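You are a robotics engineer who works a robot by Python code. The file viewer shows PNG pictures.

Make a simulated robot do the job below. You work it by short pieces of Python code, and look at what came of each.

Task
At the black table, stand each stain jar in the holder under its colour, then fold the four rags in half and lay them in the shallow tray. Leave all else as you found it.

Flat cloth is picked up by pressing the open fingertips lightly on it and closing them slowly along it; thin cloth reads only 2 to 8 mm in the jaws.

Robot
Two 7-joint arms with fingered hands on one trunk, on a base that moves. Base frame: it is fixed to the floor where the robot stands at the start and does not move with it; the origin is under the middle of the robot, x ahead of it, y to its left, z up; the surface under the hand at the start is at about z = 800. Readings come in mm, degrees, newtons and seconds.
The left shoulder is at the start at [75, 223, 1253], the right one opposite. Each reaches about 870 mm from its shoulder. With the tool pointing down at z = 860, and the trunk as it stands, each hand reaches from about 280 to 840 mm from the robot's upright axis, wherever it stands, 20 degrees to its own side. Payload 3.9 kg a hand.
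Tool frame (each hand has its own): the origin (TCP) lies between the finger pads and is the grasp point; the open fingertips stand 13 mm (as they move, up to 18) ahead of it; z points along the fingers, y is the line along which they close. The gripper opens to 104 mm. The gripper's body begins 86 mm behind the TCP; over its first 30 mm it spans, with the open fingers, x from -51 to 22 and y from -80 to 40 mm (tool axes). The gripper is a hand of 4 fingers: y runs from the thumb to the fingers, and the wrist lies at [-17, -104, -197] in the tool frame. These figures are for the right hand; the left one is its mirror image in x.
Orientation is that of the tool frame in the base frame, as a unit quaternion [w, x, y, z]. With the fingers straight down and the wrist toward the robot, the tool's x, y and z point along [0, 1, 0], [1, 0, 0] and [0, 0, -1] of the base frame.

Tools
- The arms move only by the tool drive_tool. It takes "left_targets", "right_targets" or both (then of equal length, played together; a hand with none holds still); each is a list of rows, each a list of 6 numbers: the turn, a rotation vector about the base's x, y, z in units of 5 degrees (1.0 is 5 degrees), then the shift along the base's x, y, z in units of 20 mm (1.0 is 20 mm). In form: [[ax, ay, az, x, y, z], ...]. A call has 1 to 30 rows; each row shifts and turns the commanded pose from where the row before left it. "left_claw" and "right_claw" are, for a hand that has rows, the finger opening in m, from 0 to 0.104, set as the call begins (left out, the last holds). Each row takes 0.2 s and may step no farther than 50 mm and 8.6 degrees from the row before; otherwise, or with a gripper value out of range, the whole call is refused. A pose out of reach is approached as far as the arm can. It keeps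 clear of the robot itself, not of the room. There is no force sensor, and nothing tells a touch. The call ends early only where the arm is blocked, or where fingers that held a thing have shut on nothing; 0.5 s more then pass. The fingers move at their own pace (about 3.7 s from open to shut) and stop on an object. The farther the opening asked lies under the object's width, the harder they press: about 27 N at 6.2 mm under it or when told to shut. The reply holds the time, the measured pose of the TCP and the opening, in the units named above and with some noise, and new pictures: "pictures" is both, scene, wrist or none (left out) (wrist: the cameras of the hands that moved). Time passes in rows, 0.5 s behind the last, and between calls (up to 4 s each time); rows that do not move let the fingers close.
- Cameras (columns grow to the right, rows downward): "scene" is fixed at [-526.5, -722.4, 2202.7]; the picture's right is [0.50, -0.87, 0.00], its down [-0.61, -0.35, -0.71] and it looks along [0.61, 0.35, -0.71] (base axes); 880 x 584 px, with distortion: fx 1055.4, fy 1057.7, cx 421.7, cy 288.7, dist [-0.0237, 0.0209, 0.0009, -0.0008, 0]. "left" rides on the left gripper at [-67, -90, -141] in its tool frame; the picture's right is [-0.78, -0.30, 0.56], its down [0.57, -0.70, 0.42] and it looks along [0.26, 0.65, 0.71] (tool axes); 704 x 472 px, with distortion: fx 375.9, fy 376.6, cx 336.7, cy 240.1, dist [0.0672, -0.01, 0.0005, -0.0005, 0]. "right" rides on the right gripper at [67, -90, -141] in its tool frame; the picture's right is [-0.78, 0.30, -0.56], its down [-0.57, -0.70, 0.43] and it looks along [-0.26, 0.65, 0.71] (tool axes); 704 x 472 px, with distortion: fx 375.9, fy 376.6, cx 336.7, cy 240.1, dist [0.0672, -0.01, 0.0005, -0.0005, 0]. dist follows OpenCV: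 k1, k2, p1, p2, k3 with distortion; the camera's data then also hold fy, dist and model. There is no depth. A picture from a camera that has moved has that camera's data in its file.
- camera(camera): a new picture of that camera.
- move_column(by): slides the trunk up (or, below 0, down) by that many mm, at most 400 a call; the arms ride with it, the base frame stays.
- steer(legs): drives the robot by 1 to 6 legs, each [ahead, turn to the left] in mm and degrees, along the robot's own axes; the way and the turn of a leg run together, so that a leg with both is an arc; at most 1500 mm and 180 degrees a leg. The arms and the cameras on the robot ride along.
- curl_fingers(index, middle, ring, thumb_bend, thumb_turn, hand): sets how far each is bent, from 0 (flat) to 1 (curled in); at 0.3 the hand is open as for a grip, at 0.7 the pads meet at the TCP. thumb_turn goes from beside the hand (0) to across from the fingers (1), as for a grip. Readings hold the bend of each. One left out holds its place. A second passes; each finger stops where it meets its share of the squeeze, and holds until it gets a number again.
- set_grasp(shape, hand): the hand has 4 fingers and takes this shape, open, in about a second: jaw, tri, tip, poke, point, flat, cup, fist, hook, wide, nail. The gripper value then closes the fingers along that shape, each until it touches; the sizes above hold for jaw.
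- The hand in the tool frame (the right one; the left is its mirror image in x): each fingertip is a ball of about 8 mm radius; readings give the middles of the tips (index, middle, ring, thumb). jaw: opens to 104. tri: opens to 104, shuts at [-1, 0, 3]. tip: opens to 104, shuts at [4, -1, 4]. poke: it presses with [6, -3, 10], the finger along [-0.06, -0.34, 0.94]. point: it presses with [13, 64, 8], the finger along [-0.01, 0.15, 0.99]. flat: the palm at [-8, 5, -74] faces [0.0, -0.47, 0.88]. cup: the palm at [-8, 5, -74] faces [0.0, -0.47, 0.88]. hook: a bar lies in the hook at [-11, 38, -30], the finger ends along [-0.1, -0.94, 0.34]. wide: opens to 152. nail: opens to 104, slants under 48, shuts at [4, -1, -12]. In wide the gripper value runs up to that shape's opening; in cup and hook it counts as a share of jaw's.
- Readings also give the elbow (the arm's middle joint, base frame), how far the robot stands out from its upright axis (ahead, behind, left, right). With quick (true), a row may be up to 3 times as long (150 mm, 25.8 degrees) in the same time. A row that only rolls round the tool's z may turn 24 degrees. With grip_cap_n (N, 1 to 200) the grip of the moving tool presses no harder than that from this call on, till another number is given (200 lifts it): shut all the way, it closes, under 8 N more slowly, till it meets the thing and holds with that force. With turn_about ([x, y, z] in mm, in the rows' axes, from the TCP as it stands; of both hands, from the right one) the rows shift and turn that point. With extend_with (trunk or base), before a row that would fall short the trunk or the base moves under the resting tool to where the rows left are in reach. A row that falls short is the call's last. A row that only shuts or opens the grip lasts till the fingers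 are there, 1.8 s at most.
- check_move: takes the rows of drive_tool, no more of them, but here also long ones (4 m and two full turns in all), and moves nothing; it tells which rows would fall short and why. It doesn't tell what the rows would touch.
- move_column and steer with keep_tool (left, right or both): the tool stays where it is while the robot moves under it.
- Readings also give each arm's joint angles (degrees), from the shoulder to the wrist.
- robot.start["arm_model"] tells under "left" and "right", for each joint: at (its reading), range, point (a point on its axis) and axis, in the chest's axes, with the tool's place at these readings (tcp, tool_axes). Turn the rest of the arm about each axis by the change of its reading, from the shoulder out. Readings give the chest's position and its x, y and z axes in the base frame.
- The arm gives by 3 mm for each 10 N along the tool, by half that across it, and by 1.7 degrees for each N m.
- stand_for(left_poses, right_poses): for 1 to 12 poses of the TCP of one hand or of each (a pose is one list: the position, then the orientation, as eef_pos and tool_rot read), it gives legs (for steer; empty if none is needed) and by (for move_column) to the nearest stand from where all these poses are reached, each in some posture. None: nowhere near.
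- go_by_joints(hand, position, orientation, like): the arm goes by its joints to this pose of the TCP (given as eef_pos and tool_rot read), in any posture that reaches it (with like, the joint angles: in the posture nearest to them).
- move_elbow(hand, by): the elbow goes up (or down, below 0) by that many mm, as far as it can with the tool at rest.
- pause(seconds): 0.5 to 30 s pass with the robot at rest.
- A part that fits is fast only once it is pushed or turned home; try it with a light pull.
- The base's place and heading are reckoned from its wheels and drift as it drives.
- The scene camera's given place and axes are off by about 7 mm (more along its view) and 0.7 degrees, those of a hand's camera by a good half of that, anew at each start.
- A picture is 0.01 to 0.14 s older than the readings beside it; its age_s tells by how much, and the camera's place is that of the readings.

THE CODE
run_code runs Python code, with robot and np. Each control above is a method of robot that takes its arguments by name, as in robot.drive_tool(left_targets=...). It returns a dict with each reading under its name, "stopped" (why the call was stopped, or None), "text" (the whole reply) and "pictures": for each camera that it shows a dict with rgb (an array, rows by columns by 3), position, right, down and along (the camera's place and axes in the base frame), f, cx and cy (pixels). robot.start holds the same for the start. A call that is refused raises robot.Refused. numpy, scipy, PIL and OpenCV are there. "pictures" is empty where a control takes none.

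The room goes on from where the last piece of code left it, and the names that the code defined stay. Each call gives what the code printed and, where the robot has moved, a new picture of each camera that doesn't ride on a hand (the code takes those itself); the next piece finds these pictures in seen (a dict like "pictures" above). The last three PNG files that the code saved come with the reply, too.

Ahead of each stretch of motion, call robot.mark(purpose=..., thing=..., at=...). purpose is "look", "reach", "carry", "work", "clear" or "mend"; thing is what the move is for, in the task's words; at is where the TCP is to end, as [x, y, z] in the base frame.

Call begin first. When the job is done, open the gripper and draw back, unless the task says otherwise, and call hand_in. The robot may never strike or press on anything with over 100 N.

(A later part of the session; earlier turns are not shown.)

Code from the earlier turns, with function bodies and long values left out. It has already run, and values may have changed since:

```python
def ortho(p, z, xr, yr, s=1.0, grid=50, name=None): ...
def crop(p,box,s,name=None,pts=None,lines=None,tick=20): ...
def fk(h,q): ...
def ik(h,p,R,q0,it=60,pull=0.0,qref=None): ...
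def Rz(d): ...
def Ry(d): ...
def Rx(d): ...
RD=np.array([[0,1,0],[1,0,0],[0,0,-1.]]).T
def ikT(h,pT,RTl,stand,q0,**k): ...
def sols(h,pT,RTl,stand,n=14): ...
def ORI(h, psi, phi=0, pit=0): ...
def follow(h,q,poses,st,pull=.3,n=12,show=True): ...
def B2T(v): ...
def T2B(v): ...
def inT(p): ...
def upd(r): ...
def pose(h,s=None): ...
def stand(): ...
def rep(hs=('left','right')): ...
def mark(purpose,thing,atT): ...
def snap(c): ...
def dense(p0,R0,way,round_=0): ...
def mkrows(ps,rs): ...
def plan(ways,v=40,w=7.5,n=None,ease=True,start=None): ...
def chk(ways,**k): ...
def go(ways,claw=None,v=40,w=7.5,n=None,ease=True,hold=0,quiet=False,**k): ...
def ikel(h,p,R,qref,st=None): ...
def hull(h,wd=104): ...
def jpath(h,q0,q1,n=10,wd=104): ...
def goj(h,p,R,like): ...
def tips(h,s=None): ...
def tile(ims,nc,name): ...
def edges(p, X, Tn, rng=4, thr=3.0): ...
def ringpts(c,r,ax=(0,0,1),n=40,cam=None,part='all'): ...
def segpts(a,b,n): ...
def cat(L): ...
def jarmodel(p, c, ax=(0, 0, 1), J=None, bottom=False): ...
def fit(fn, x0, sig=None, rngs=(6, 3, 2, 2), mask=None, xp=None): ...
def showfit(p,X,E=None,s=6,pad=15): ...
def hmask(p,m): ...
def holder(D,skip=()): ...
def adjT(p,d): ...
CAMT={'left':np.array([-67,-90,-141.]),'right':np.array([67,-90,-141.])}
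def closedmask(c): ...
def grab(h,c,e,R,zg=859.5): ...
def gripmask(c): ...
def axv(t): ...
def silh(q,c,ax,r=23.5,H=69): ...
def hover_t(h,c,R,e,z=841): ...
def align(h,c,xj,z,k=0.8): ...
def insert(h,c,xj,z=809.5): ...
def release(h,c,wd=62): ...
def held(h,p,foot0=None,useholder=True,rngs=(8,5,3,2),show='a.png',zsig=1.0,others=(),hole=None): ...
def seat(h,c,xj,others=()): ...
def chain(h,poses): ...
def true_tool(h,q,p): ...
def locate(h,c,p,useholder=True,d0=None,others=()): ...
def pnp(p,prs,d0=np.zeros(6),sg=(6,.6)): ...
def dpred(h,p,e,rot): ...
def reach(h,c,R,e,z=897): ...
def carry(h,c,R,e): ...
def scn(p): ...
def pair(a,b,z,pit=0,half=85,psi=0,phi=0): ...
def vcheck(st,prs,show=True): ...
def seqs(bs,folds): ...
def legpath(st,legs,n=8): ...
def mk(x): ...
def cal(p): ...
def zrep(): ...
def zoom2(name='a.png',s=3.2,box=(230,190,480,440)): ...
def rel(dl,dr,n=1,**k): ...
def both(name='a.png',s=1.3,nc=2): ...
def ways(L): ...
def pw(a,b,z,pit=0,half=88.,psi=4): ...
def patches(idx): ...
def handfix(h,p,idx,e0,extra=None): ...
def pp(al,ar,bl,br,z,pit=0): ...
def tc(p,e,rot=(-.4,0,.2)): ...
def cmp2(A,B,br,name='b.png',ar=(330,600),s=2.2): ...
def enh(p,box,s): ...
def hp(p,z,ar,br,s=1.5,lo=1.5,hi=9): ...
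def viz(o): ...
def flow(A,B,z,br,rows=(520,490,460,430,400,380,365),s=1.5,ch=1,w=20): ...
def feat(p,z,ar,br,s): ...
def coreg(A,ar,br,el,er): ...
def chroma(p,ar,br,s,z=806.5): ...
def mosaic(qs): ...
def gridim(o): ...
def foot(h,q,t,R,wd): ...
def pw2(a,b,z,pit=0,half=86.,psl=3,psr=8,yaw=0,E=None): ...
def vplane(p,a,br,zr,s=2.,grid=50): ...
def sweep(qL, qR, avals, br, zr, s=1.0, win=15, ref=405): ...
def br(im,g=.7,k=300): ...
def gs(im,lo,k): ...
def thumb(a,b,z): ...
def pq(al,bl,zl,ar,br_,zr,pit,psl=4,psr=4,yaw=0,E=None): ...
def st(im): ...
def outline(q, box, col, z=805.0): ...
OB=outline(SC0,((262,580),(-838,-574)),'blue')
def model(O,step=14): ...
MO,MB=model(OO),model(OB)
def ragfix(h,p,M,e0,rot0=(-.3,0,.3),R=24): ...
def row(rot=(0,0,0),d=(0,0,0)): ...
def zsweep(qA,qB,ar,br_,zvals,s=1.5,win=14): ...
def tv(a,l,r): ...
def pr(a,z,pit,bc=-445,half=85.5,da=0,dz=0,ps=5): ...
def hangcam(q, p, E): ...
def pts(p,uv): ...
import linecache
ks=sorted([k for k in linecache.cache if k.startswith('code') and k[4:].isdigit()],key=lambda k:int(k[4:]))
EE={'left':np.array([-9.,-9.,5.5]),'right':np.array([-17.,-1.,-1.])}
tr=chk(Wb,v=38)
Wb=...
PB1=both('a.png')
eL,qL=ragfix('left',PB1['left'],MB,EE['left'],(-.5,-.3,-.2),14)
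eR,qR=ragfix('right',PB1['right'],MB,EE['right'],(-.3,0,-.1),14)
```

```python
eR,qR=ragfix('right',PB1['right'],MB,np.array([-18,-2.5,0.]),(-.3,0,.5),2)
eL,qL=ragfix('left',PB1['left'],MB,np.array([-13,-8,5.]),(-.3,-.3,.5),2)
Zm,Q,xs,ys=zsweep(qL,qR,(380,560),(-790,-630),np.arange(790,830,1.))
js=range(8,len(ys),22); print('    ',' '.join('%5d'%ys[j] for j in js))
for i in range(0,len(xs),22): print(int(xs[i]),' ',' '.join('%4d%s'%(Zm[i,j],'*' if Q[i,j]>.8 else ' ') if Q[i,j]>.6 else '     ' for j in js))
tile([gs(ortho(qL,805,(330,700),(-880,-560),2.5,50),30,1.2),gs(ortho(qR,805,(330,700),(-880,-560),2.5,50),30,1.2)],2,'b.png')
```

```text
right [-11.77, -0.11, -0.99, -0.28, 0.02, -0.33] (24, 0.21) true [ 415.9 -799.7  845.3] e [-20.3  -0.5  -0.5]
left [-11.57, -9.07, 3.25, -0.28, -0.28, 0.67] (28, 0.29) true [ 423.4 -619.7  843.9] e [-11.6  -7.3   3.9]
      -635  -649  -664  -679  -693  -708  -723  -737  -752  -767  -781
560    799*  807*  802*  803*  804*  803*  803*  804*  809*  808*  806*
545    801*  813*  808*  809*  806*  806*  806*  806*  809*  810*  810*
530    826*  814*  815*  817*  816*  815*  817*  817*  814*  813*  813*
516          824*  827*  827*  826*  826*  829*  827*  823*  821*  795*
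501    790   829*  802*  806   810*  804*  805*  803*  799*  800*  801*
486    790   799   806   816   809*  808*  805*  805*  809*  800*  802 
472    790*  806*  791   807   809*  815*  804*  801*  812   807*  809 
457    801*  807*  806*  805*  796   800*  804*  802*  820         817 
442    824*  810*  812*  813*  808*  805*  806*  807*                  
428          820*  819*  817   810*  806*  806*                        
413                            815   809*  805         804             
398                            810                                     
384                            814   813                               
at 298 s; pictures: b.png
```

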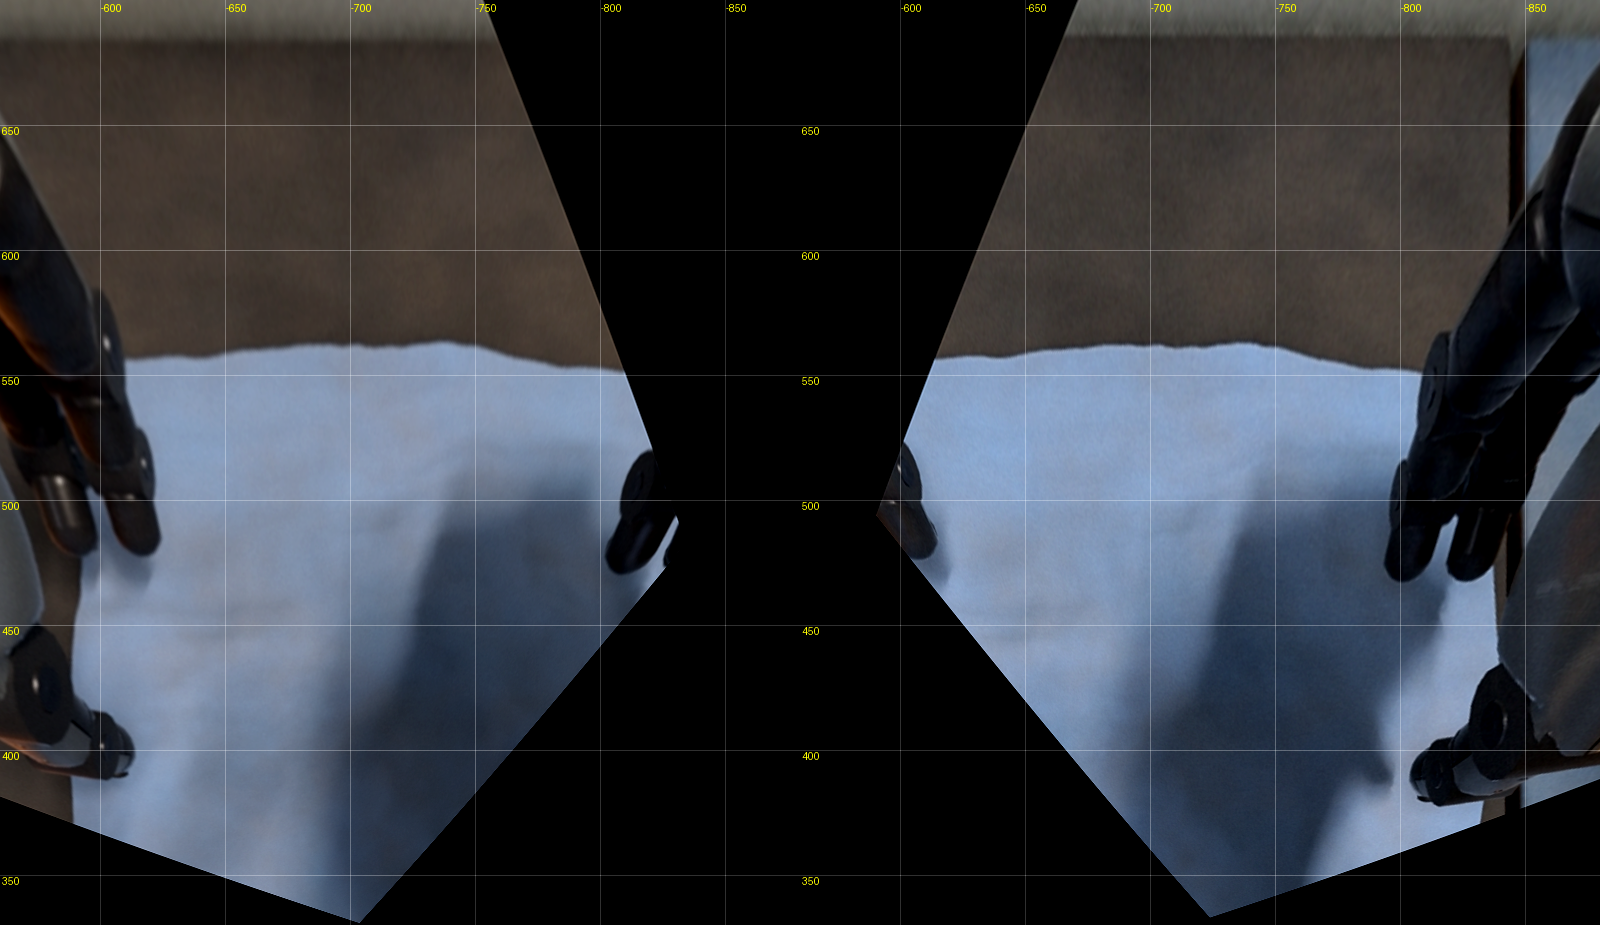

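```python
EE={'left':np.array([-12.,-7.5,4.6]),'right':np.array([-20.3,-.5,-.3])}
RLo=Ry(-0.0)@RD; RRo=Ry(-0.5)@RD
tl=np.array([426,-623,0.])-EE['left']; tl[2]=811.5
tr_=np.array([420.5,-802,0.])-EE['right']; tr_[2]=815.0
mark('reach','blue rag',tr_+EE['right'])
go({'left':[(tl+[0,0,10],RLo),(tl,RLo)],'right':[(tr_+[0,0,10],RRo),(tr_,RRo)]},v=10,quiet=True); zrep()
print(tl,tr_,stand())
PB2=zoom2('a.png')
```

```text
left [ 437.8 -615.6  812.1] 54.9 [[-10.1, 34.4, 4.1], [10.7, 35.2, 3.8], [0.8, -36.7, 3.3]] [-0.1  0.2  0.3]
right [ 441.3 -801.5  816.3] 55.4 [[10.2, 35.0, 3.5], [-11.1, 36.3, 4.4], [-0.7, -37.8, 3.1]] [-0.1 -0.7 -0.3]
[ 438.  -615.5  811.5] [ 440.8 -801.5  815. ] (np.float64(-93.01458384246338), np.float64(-405.97135021157993), np.float64(0.35460019700138884), np.float64(1253.6))
at 299 s; pictures: scene, a.png
```

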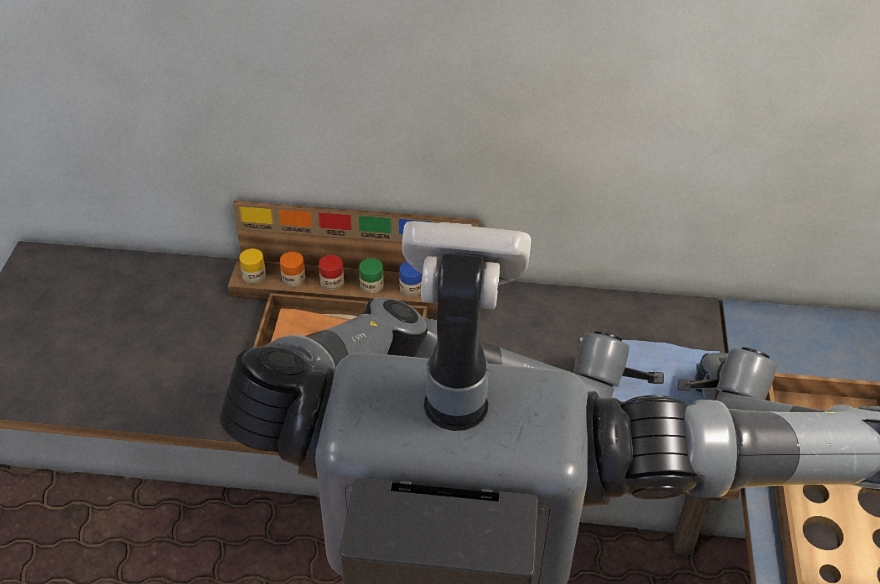

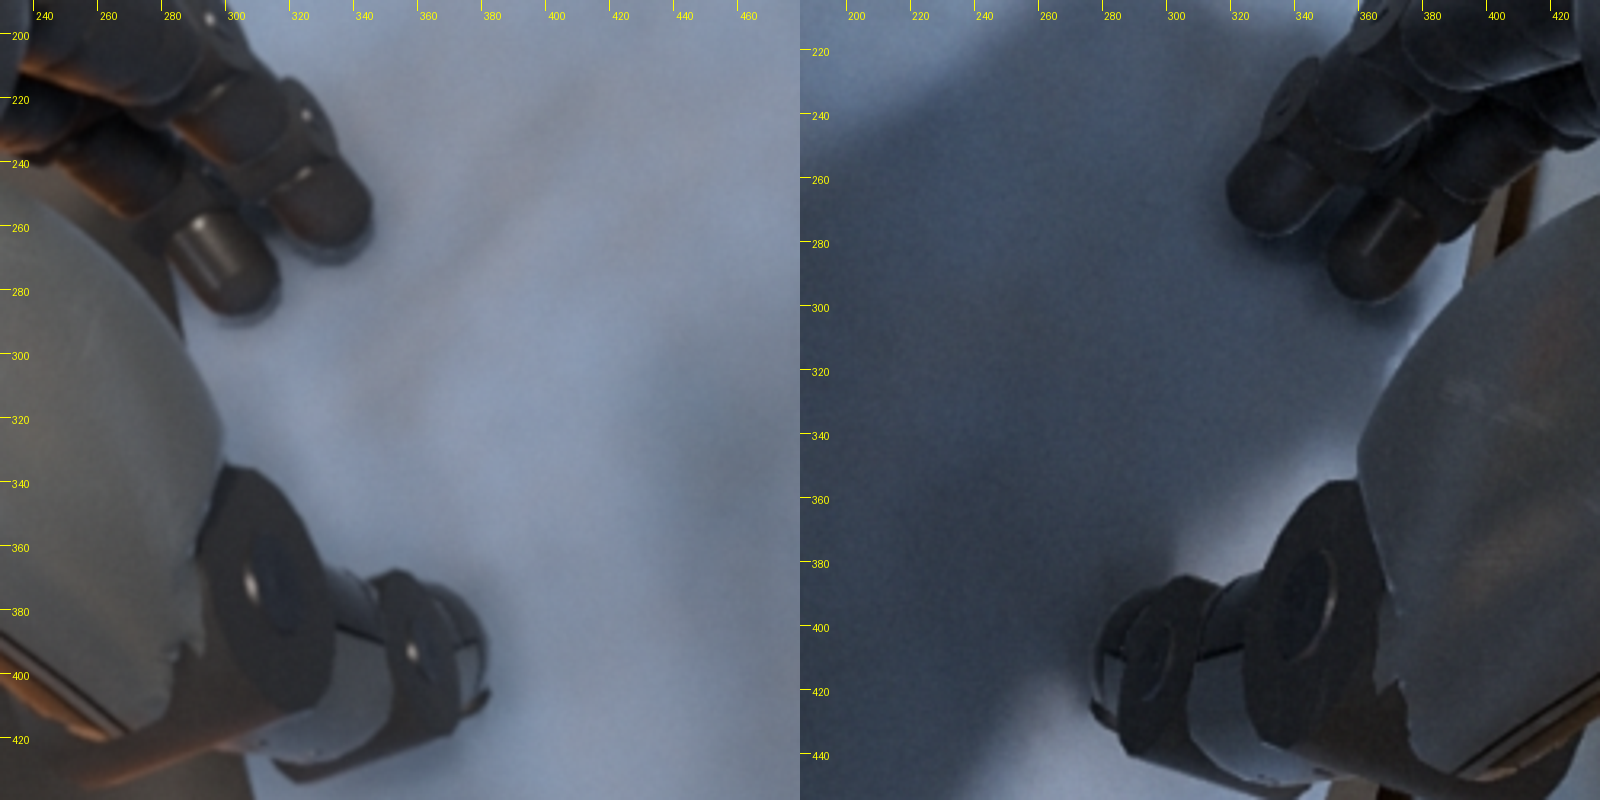

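```python
mark('work','pinch the blue rag at its middle line',tr_+EE['right'])
r=upd(robot.drive_tool(left_targets=[row(d=(0,0,-1.4))]+[row()]*3,right_targets=[row((0,.3,0),(0,0,-.3))]+[row()]*3,left_claw=.030,right_claw=.030,grip_cap_n=200))
print(r['stopped']); zrep(); PB3=zoom2('a.png')
rl=(-.3,-.3,.7); rr=(-.3,0,-.3)
tile([gs(ortho(tc(X[h],EE[h],rl if h=='left' else rr),805,(340,600),(-860,-570),2.6,50),30,1.3) for X in (PB2,PB3) for h in ['left','right']],2,'b.png')
```

```text
STOPPED: stopped in row 4 (left hand): the held thing left the tool; the commanded pose is now the measured one
stopped in row 4 (left hand): the held thing left the tool; the commanded pose is now the measured one
left [ 437.1 -615.9  810.5] 24.4 [[-8.9, 20.4, 2.4], [11.8, 19.9, 2.8], [0.1, -19.1, 1.6]] [-0.1  0.1  0.3]
right [ 440.9 -801.7  815. ] 21.4 [[7.7, 11.5, 1.6], [-10.3, 11.4, -0.1], [2.4, -2.1, -3.8]] [-0.2 -0.1 -0.1]
at 300 s; pictures: scene, a.png, b.png
```

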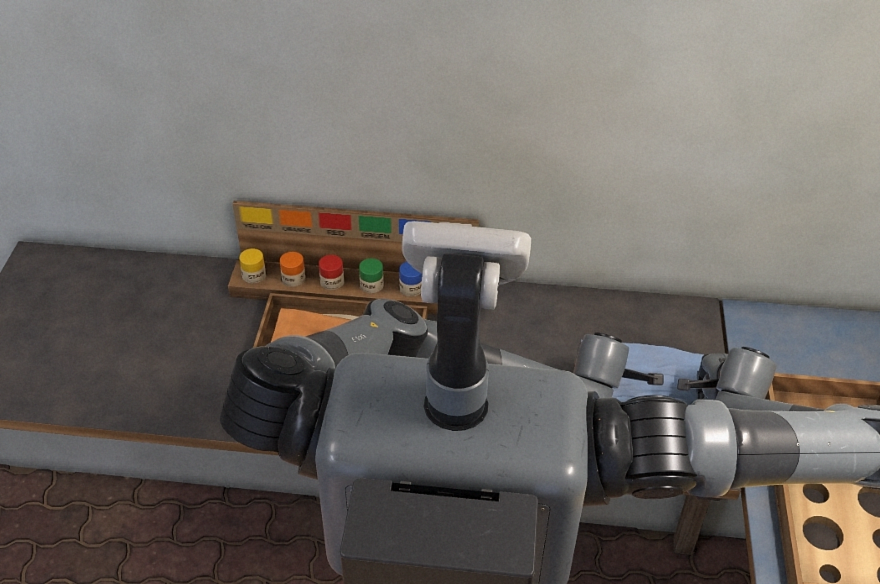

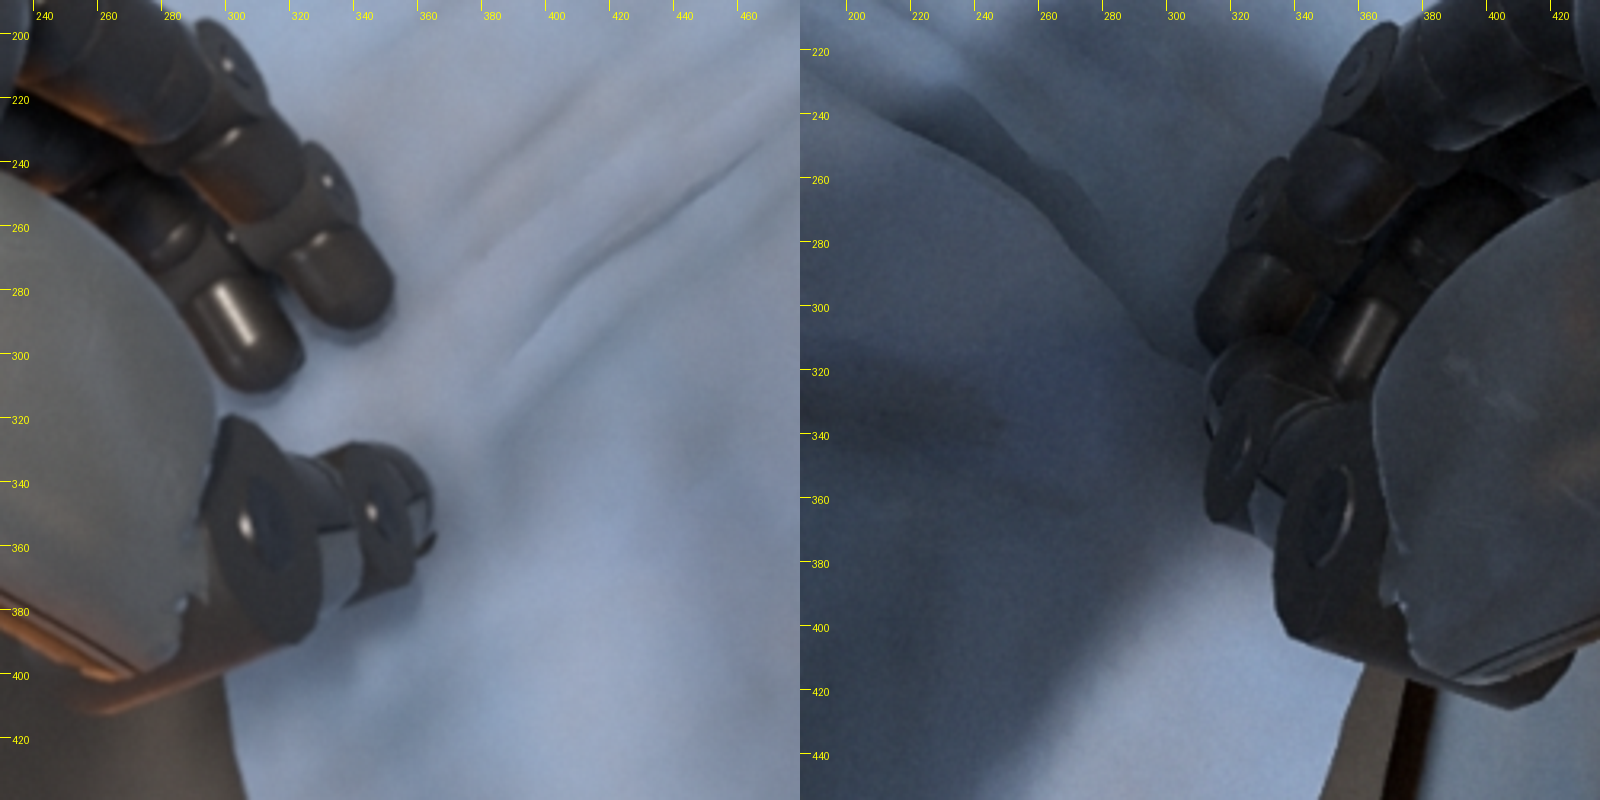

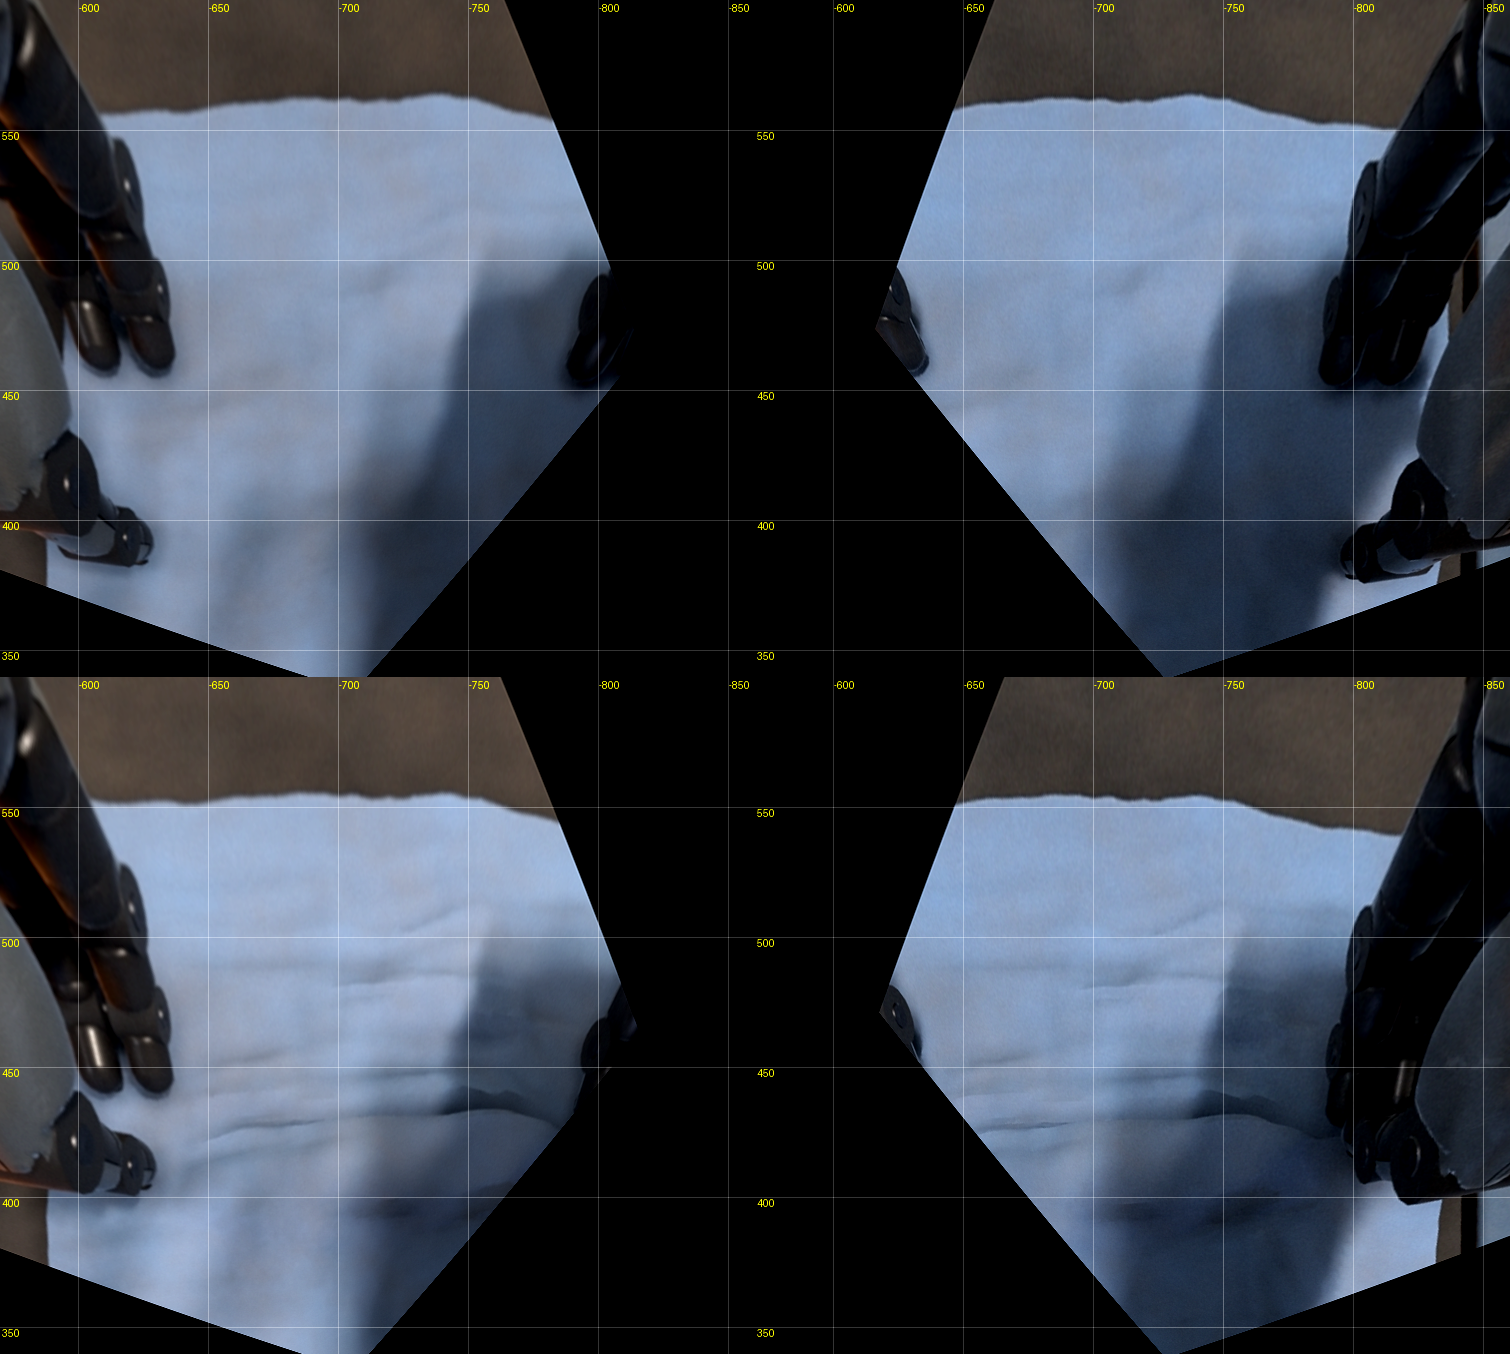

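```python
r=upd(robot.drive_tool(left_targets=[row(d=(0,0,-1.0))]+[row()]*5,right_targets=[row()]*6,left_claw=0,right_claw=0,grip_cap_n=15))
print(r['stopped']); zrep(); PB4=zoom2('a.png')
tile([gs(ortho(tc(X[h],EE[h],rl if h=='left' else rr),805,(340,600),(-860,-570),2.6,50),20,1.4) for X in (PB4,) for h in ['left','right']],2,'b.png')
```

```text
None
left [ 437.3 -616.1  811.6] 0.0 [[-7.4, 4.3, 4.6], [10.3, 17.0, 4.6], [0.4, -6.0, 4.3]] [-0.2  0.   0.3]
right [ 441.2 -801.3  817.5] 0.0 [[7.0, 5.4, 5.0], [-11.5, 4.9, 4.6], [-0.7, -10.0, 3.8]] [-0.2 -0.3 -0.3]
at 302 s; pictures: scene, a.png, b.png
```

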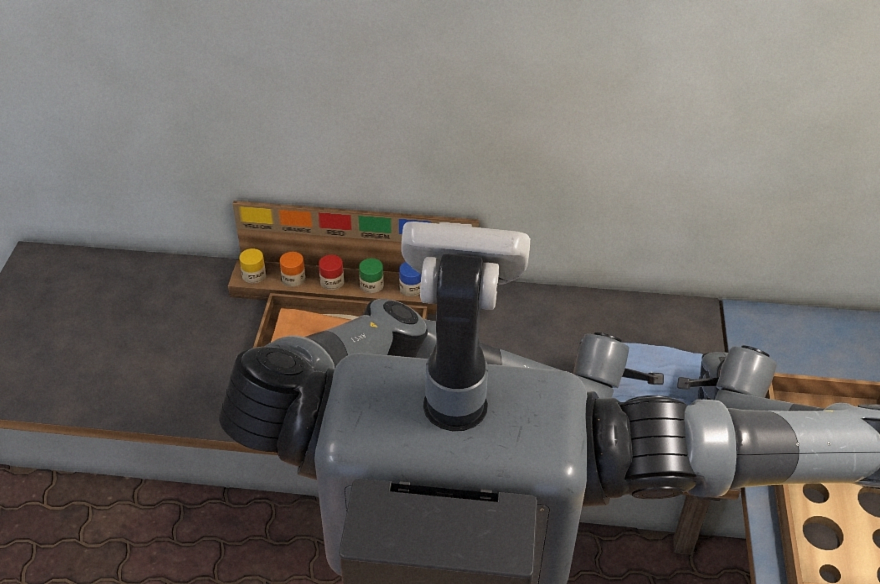

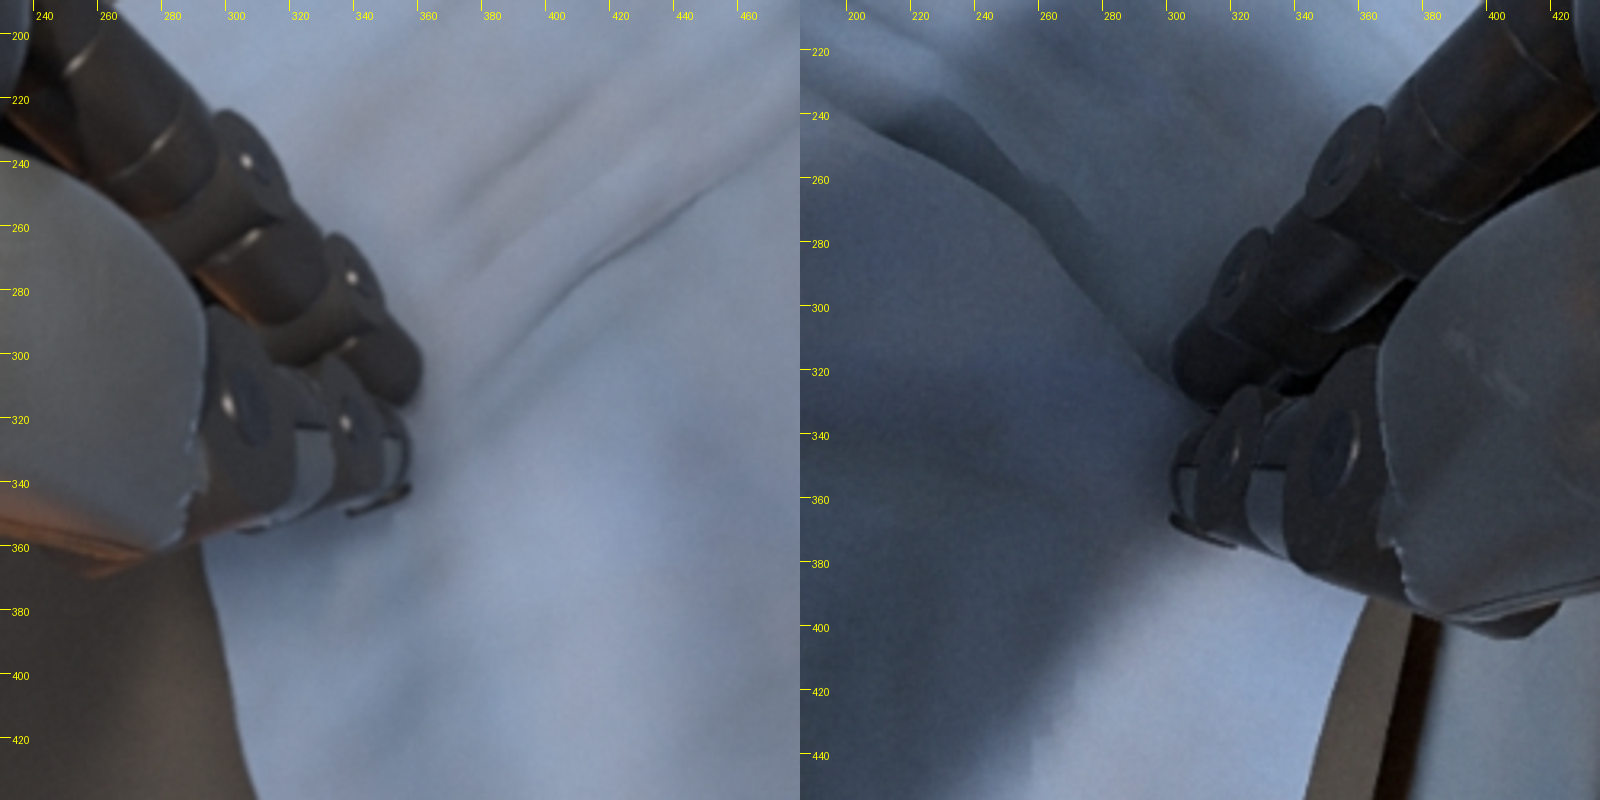

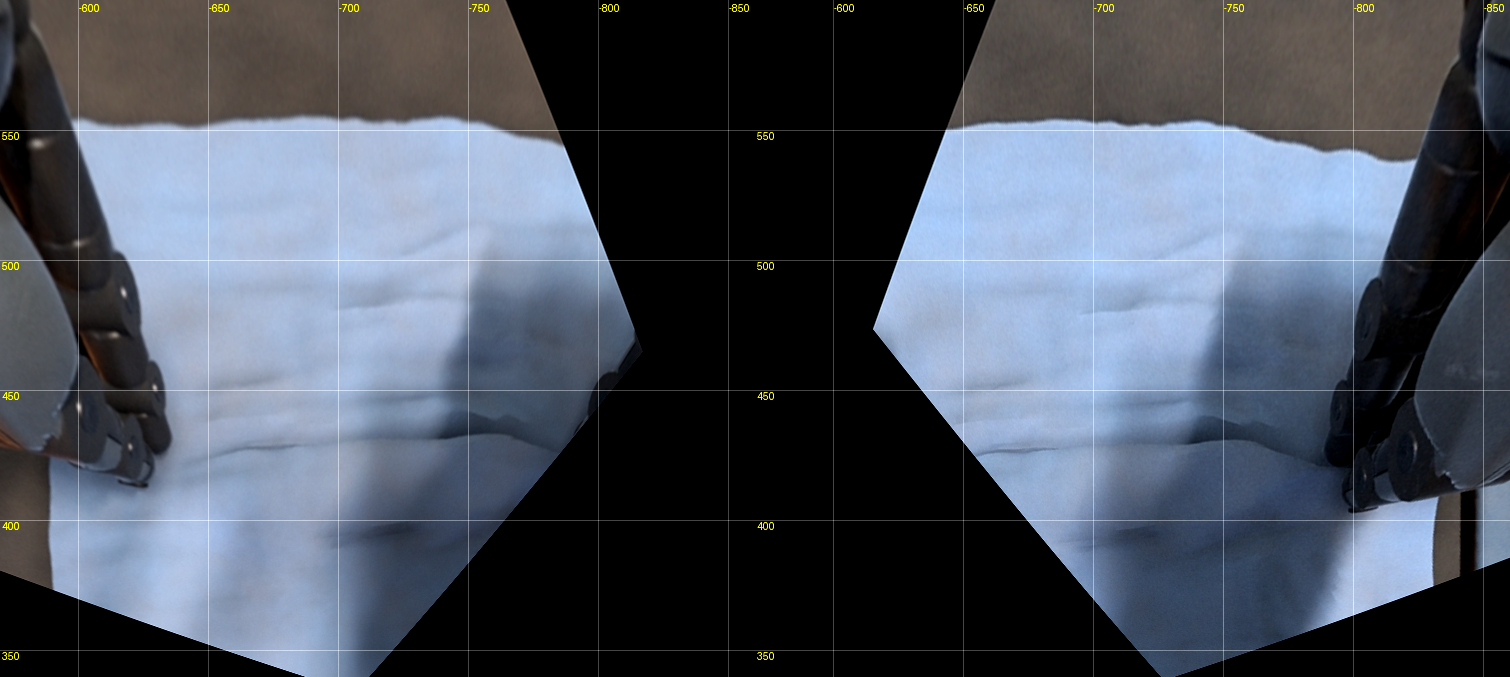

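```python
mark('carry','blue rag',[420,-802,850])
r=rel((0,0,32),(0,0,32),n=4); print(r['stopped']); zrep()
PB5=both('a.png')
tile([gs(ortho(tc(X[h],EE[h],rl if h=='left' else rr),805,(320,600),(-860,-570),2.6,50),20,1.4) for X in (PB5,) for h in ['left','right']],2,'b.png')
```

```text
None
left [ 437.1 -615.7  841.8] 0.0 [[-6.4, 1.8, 4.0], [10.8, 9.4, 1.8], [3.1, -4.9, 1.3]] [-0.1  0.1  0.4]
right [ 440.5 -801.3  846.9] 0.0 [[7.2, 3.3, 4.6], [-10.5, 3.6, 4.1], [-1.0, -2.9, 3.4]] [-0.1 -0.2 -0.1]
at 304 s; pictures: scene, a.png, b.png
```

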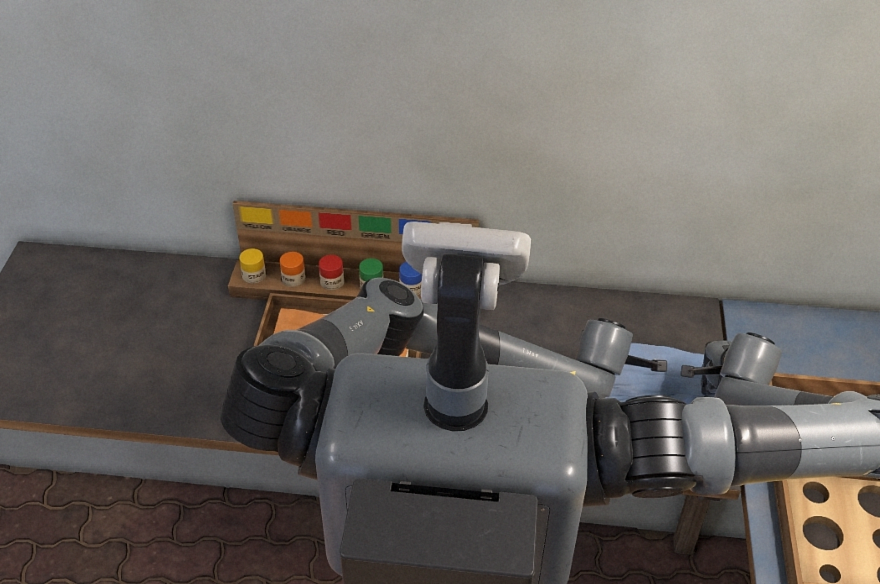

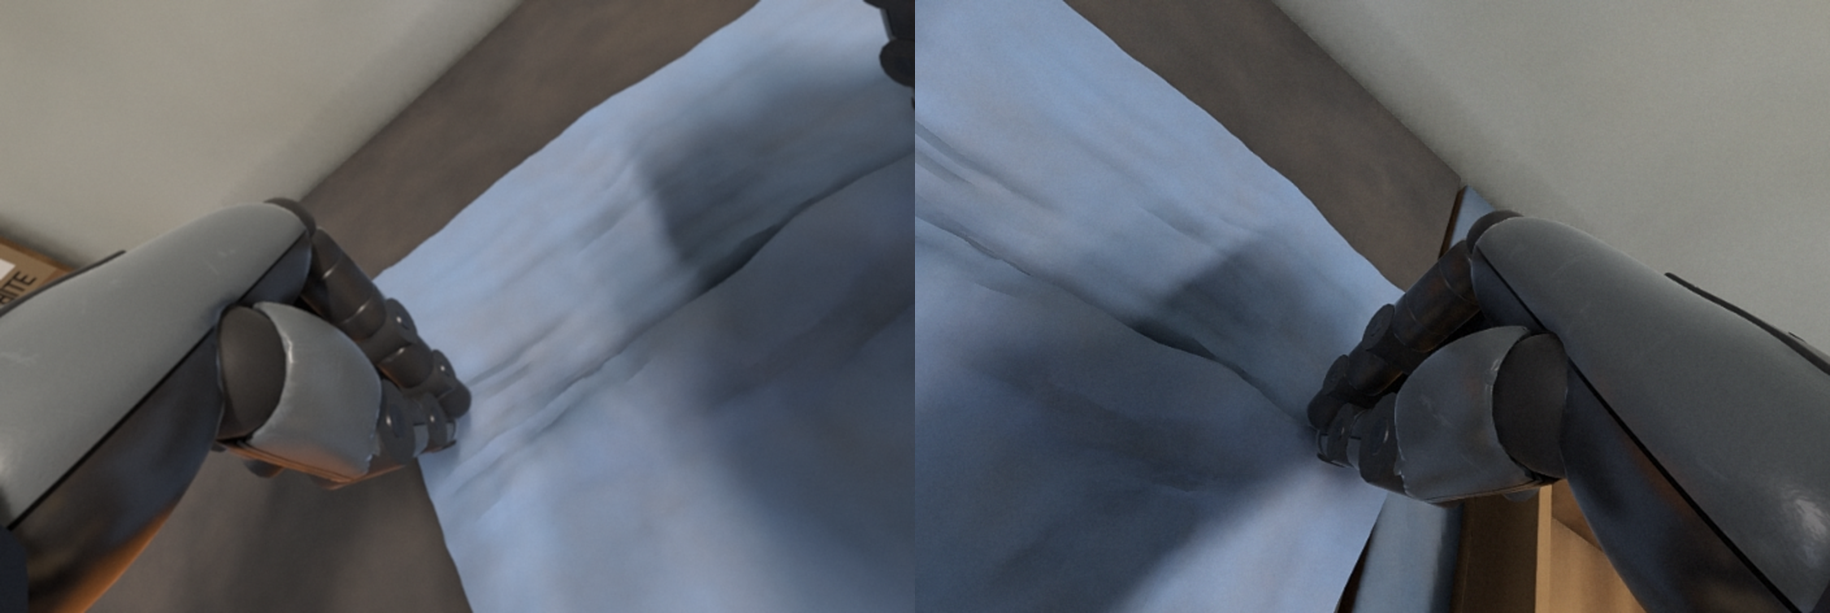

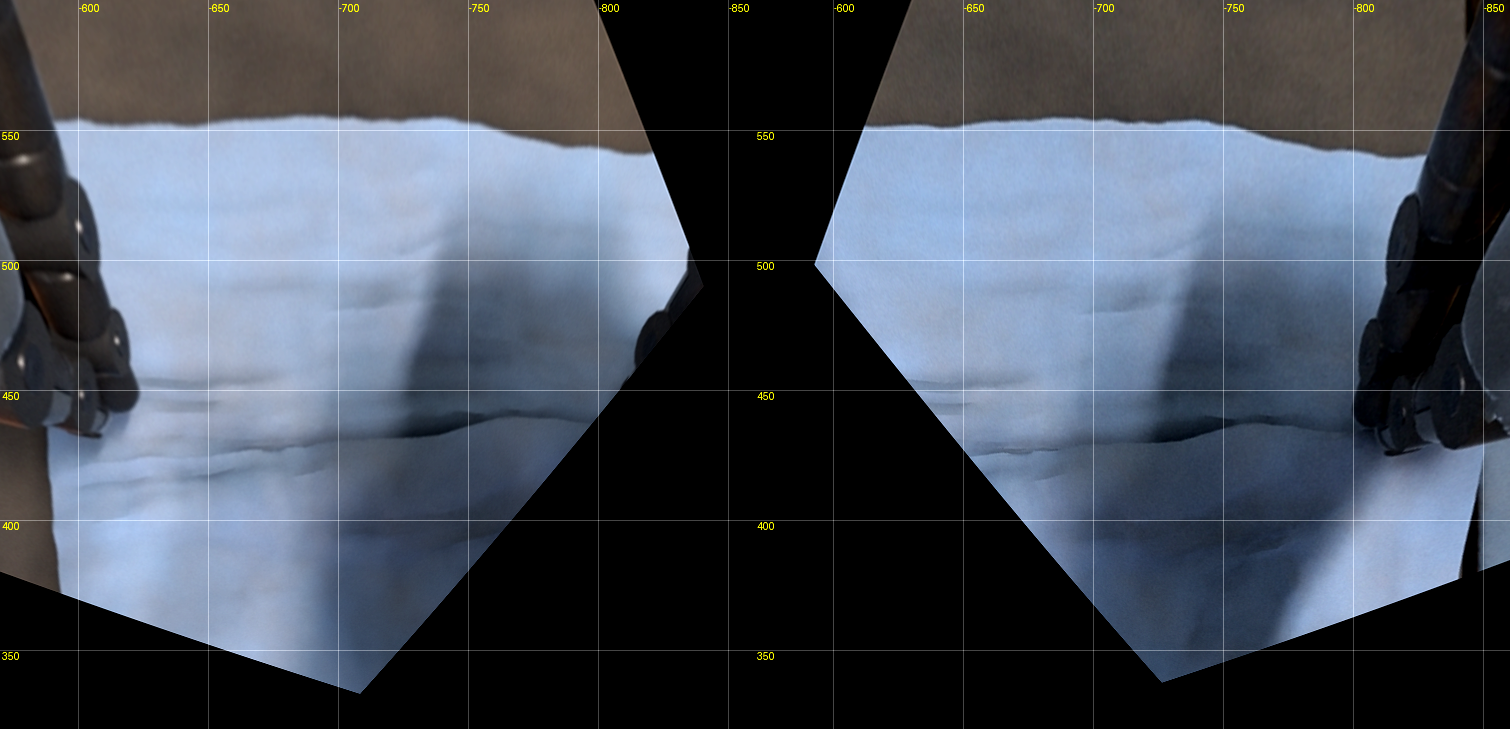

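```python
qL=tc(PB5['left'],EE['left'],rl); qR=tc(PB5['right'],EE['right'],rr)
Zm,Q,xs,ys=zsweep(qL,qR,(380,460),(-810,-630),np.arange(798,850,1.),win=9)
js=range(8,len(ys),18); print('    ',' '.join('%5d'%ys[j] for j in js))
for i in range(0,len(xs),8): print(int(xs[i]),' ',' '.join('%4d%s'%(Zm[i,j],'*' if Q[i,j]>.8 else ' ') if Q[i,j]>.6 else '     ' for j in js))
print(qL['position'],qR['position'])
tile([gs(crop(PB5['right'],(140,200,440,472),3.5),10,2.0), gs(crop(PB5['left'],(404,60,704,332),3.5),10,1.8)],2,'a.png')
```

```text
-635  -647  -659  -671  -683  -695  -707  -719  -731  -743  -755  -767  -779  -791  -803
460    803*  805*  807*  798*  840*  849*  847*  805*  805*  807*  806*  798         806       
454    806*  807*  811*  799*  807*  809*  849*  806*  805*  798   809                         
449    798*  814*  807*  806*  812*  809*  798   808*  804*  798*  798                         
443          821*  812*  813*  802   813*  803   798*  809*  798*  798                         
438          826*  815*  820*  811*  815*  813   805*  809*  798*  798                         
433          826*  819*  829*  818   809*  822   813   818   798*  798*                        
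427                826*  838*  818   819   819   822   827   798*  799*  800                   
422                798*  826   827   798   829   799   799   803*  810                         
417                798*  835   837   808   820   809   809   813   820   849                   
411                      821   847   817   829   819   818                                     
406                      823         801   840   827               815                         
401                                  810   823                                                 
395                                  823   829                                                 
390                            825   825   810                                                 
385                                  828   823                                                 
[ 335.8 -692.6  987. ] [ 337.9 -732.   985.7]
at 304 s; pictures: none, as the robot has not moved
```

```python
mark('mend','pinch the blue rag again',[416,-802,821])
r=upd(robot.drive_tool(left_targets=[row()]*6,right_targets=[row(d=(-1,0,0))]*3+[row()]*3,left_claw=.044,right_claw=.036))
print(r['stopped']); zrep()
PB6=both('a.png')
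tile([gs(ortho(tc(X[h],EE[h],rl if h=='left' else rr),805,(320,600),(-860,-570),2.6,50),10,1.6) for X in (PB6,) for h in ['left','right']],2,'b.png')
```

```text
None
left [ 437.2 -615.8  841.5] 44.0 [[-9.7, 30.0, 3.9], [11.1, 28.9, 4.1], [-0.1, -30.7, 4.0]] [-0.1  0.1  0.4]
right [ 438.3 -801.5  846.6] 35.3 [[9.2, 24.8, 3.8], [-11.2, 26.2, 3.9], [0.5, -26.7, 3.3]] [-0.1 -0.2 -0.1]
at 306 s; pictures: scene, a.png, b.png
```

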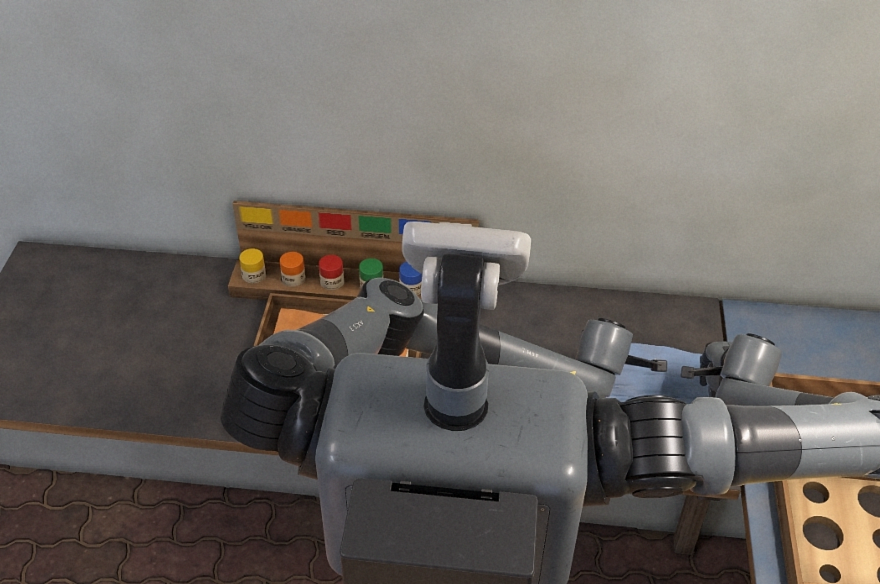

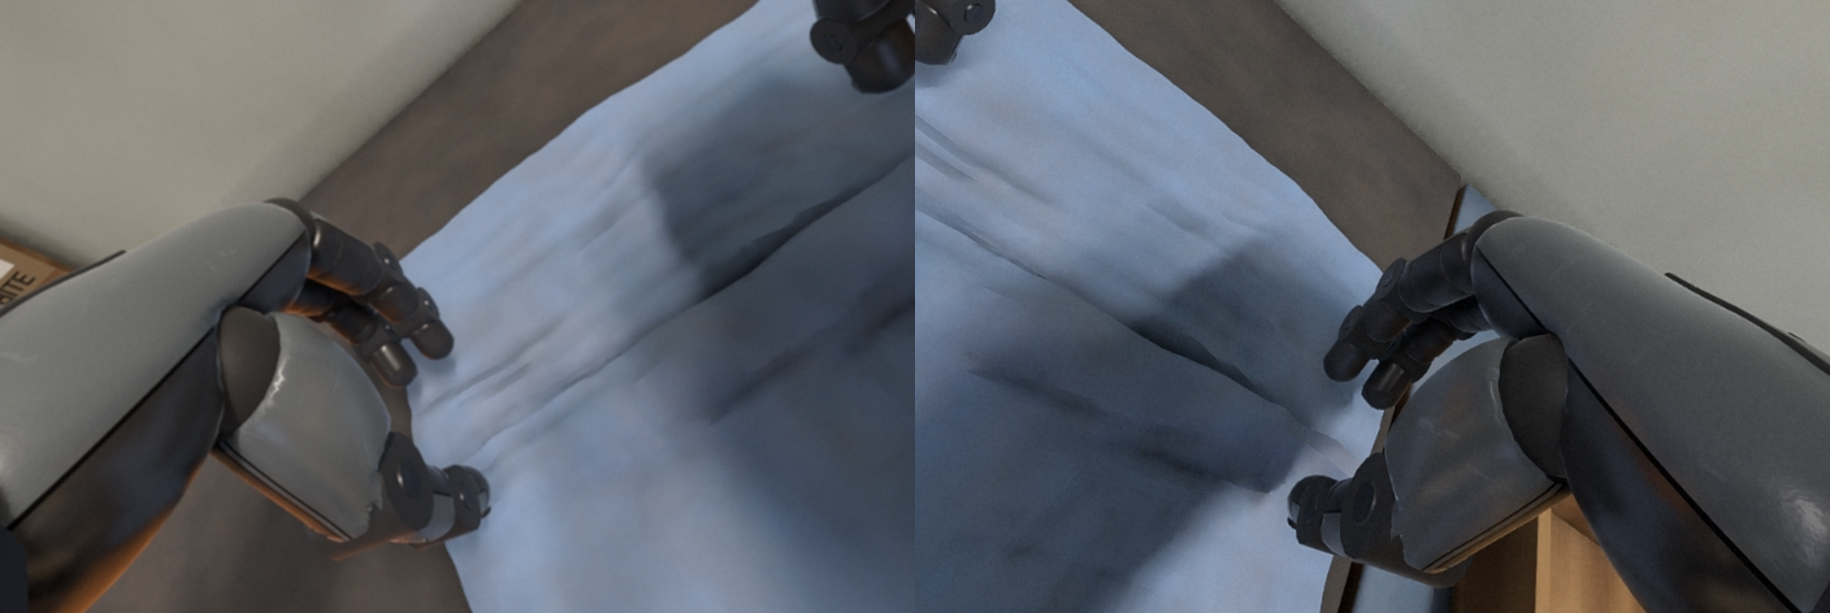

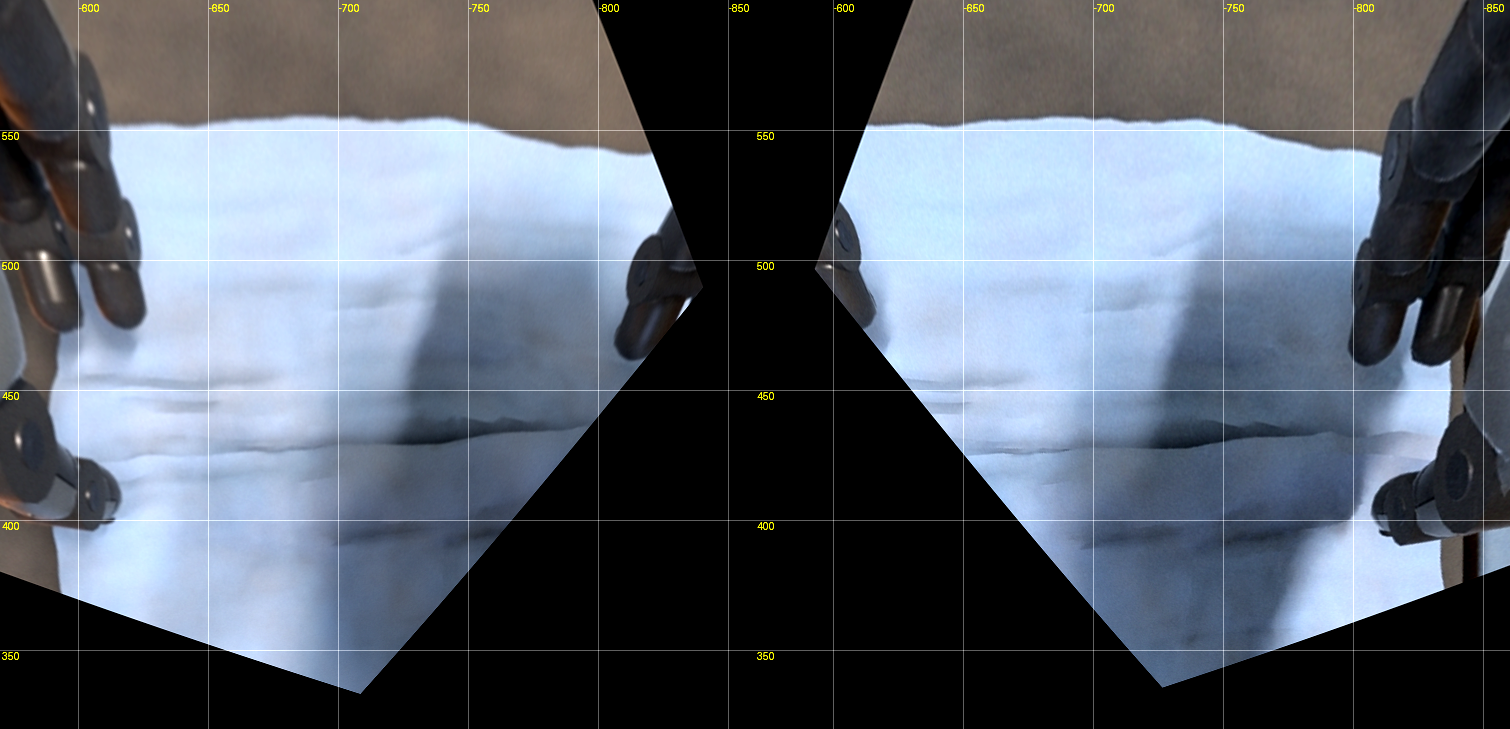

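```python
tr_=np.array([416,-803,0.])-EE['right']; tr_[2]=817.0
mark('mend','pinch the blue rag again',tr_+EE['right'])
go({'right':[(tr_,Ry(-.2)@RD)]},v=10,quiet=True); zrep()
r=upd(robot.drive_tool(right_targets=[row()]*8,right_claw=0,grip_cap_n=15))
print(r['stopped']); zrep(); PB7=zoom2('a.png')
tile([gs(ortho(tc(X[h],EE[h],rl if h=='left' else rr),805,(320,600),(-860,-570),2.6,50),10,1.5) for X in (PB7,) for h in ['left','right']],2,'b.png')
```

```text
left [ 437.2 -615.8  841.4] 44.0 [[-9.7, 30.0, 3.9], [11.1, 28.9, 4.1], [-0.1, -30.7, 4.0]] [-0.1  0.1  0.4]
right [ 436.  -802.9  816.6] 35.3 [[9.2, 24.8, 3.8], [-11.2, 26.2, 3.9], [0.5, -26.7, 3.3]] [-0.2 -0.3 -0.3]
None
left [ 436.8 -615.6  841.7] 44.0 [[-9.7, 30.0, 3.9], [11.1, 28.9, 4.1], [-0.1, -30.7, 4.0]] [-0.1  0.1  0.4]
right [ 435.5 -802.7  818.6] 0.0 [[6.8, 6.3, 4.6], [-11.2, 6.0, 5.1], [-2.0, -7.7, 3.9]] [-0.2 -0.3 -0.1]
at 311 s; pictures: scene, a.png, b.png
```

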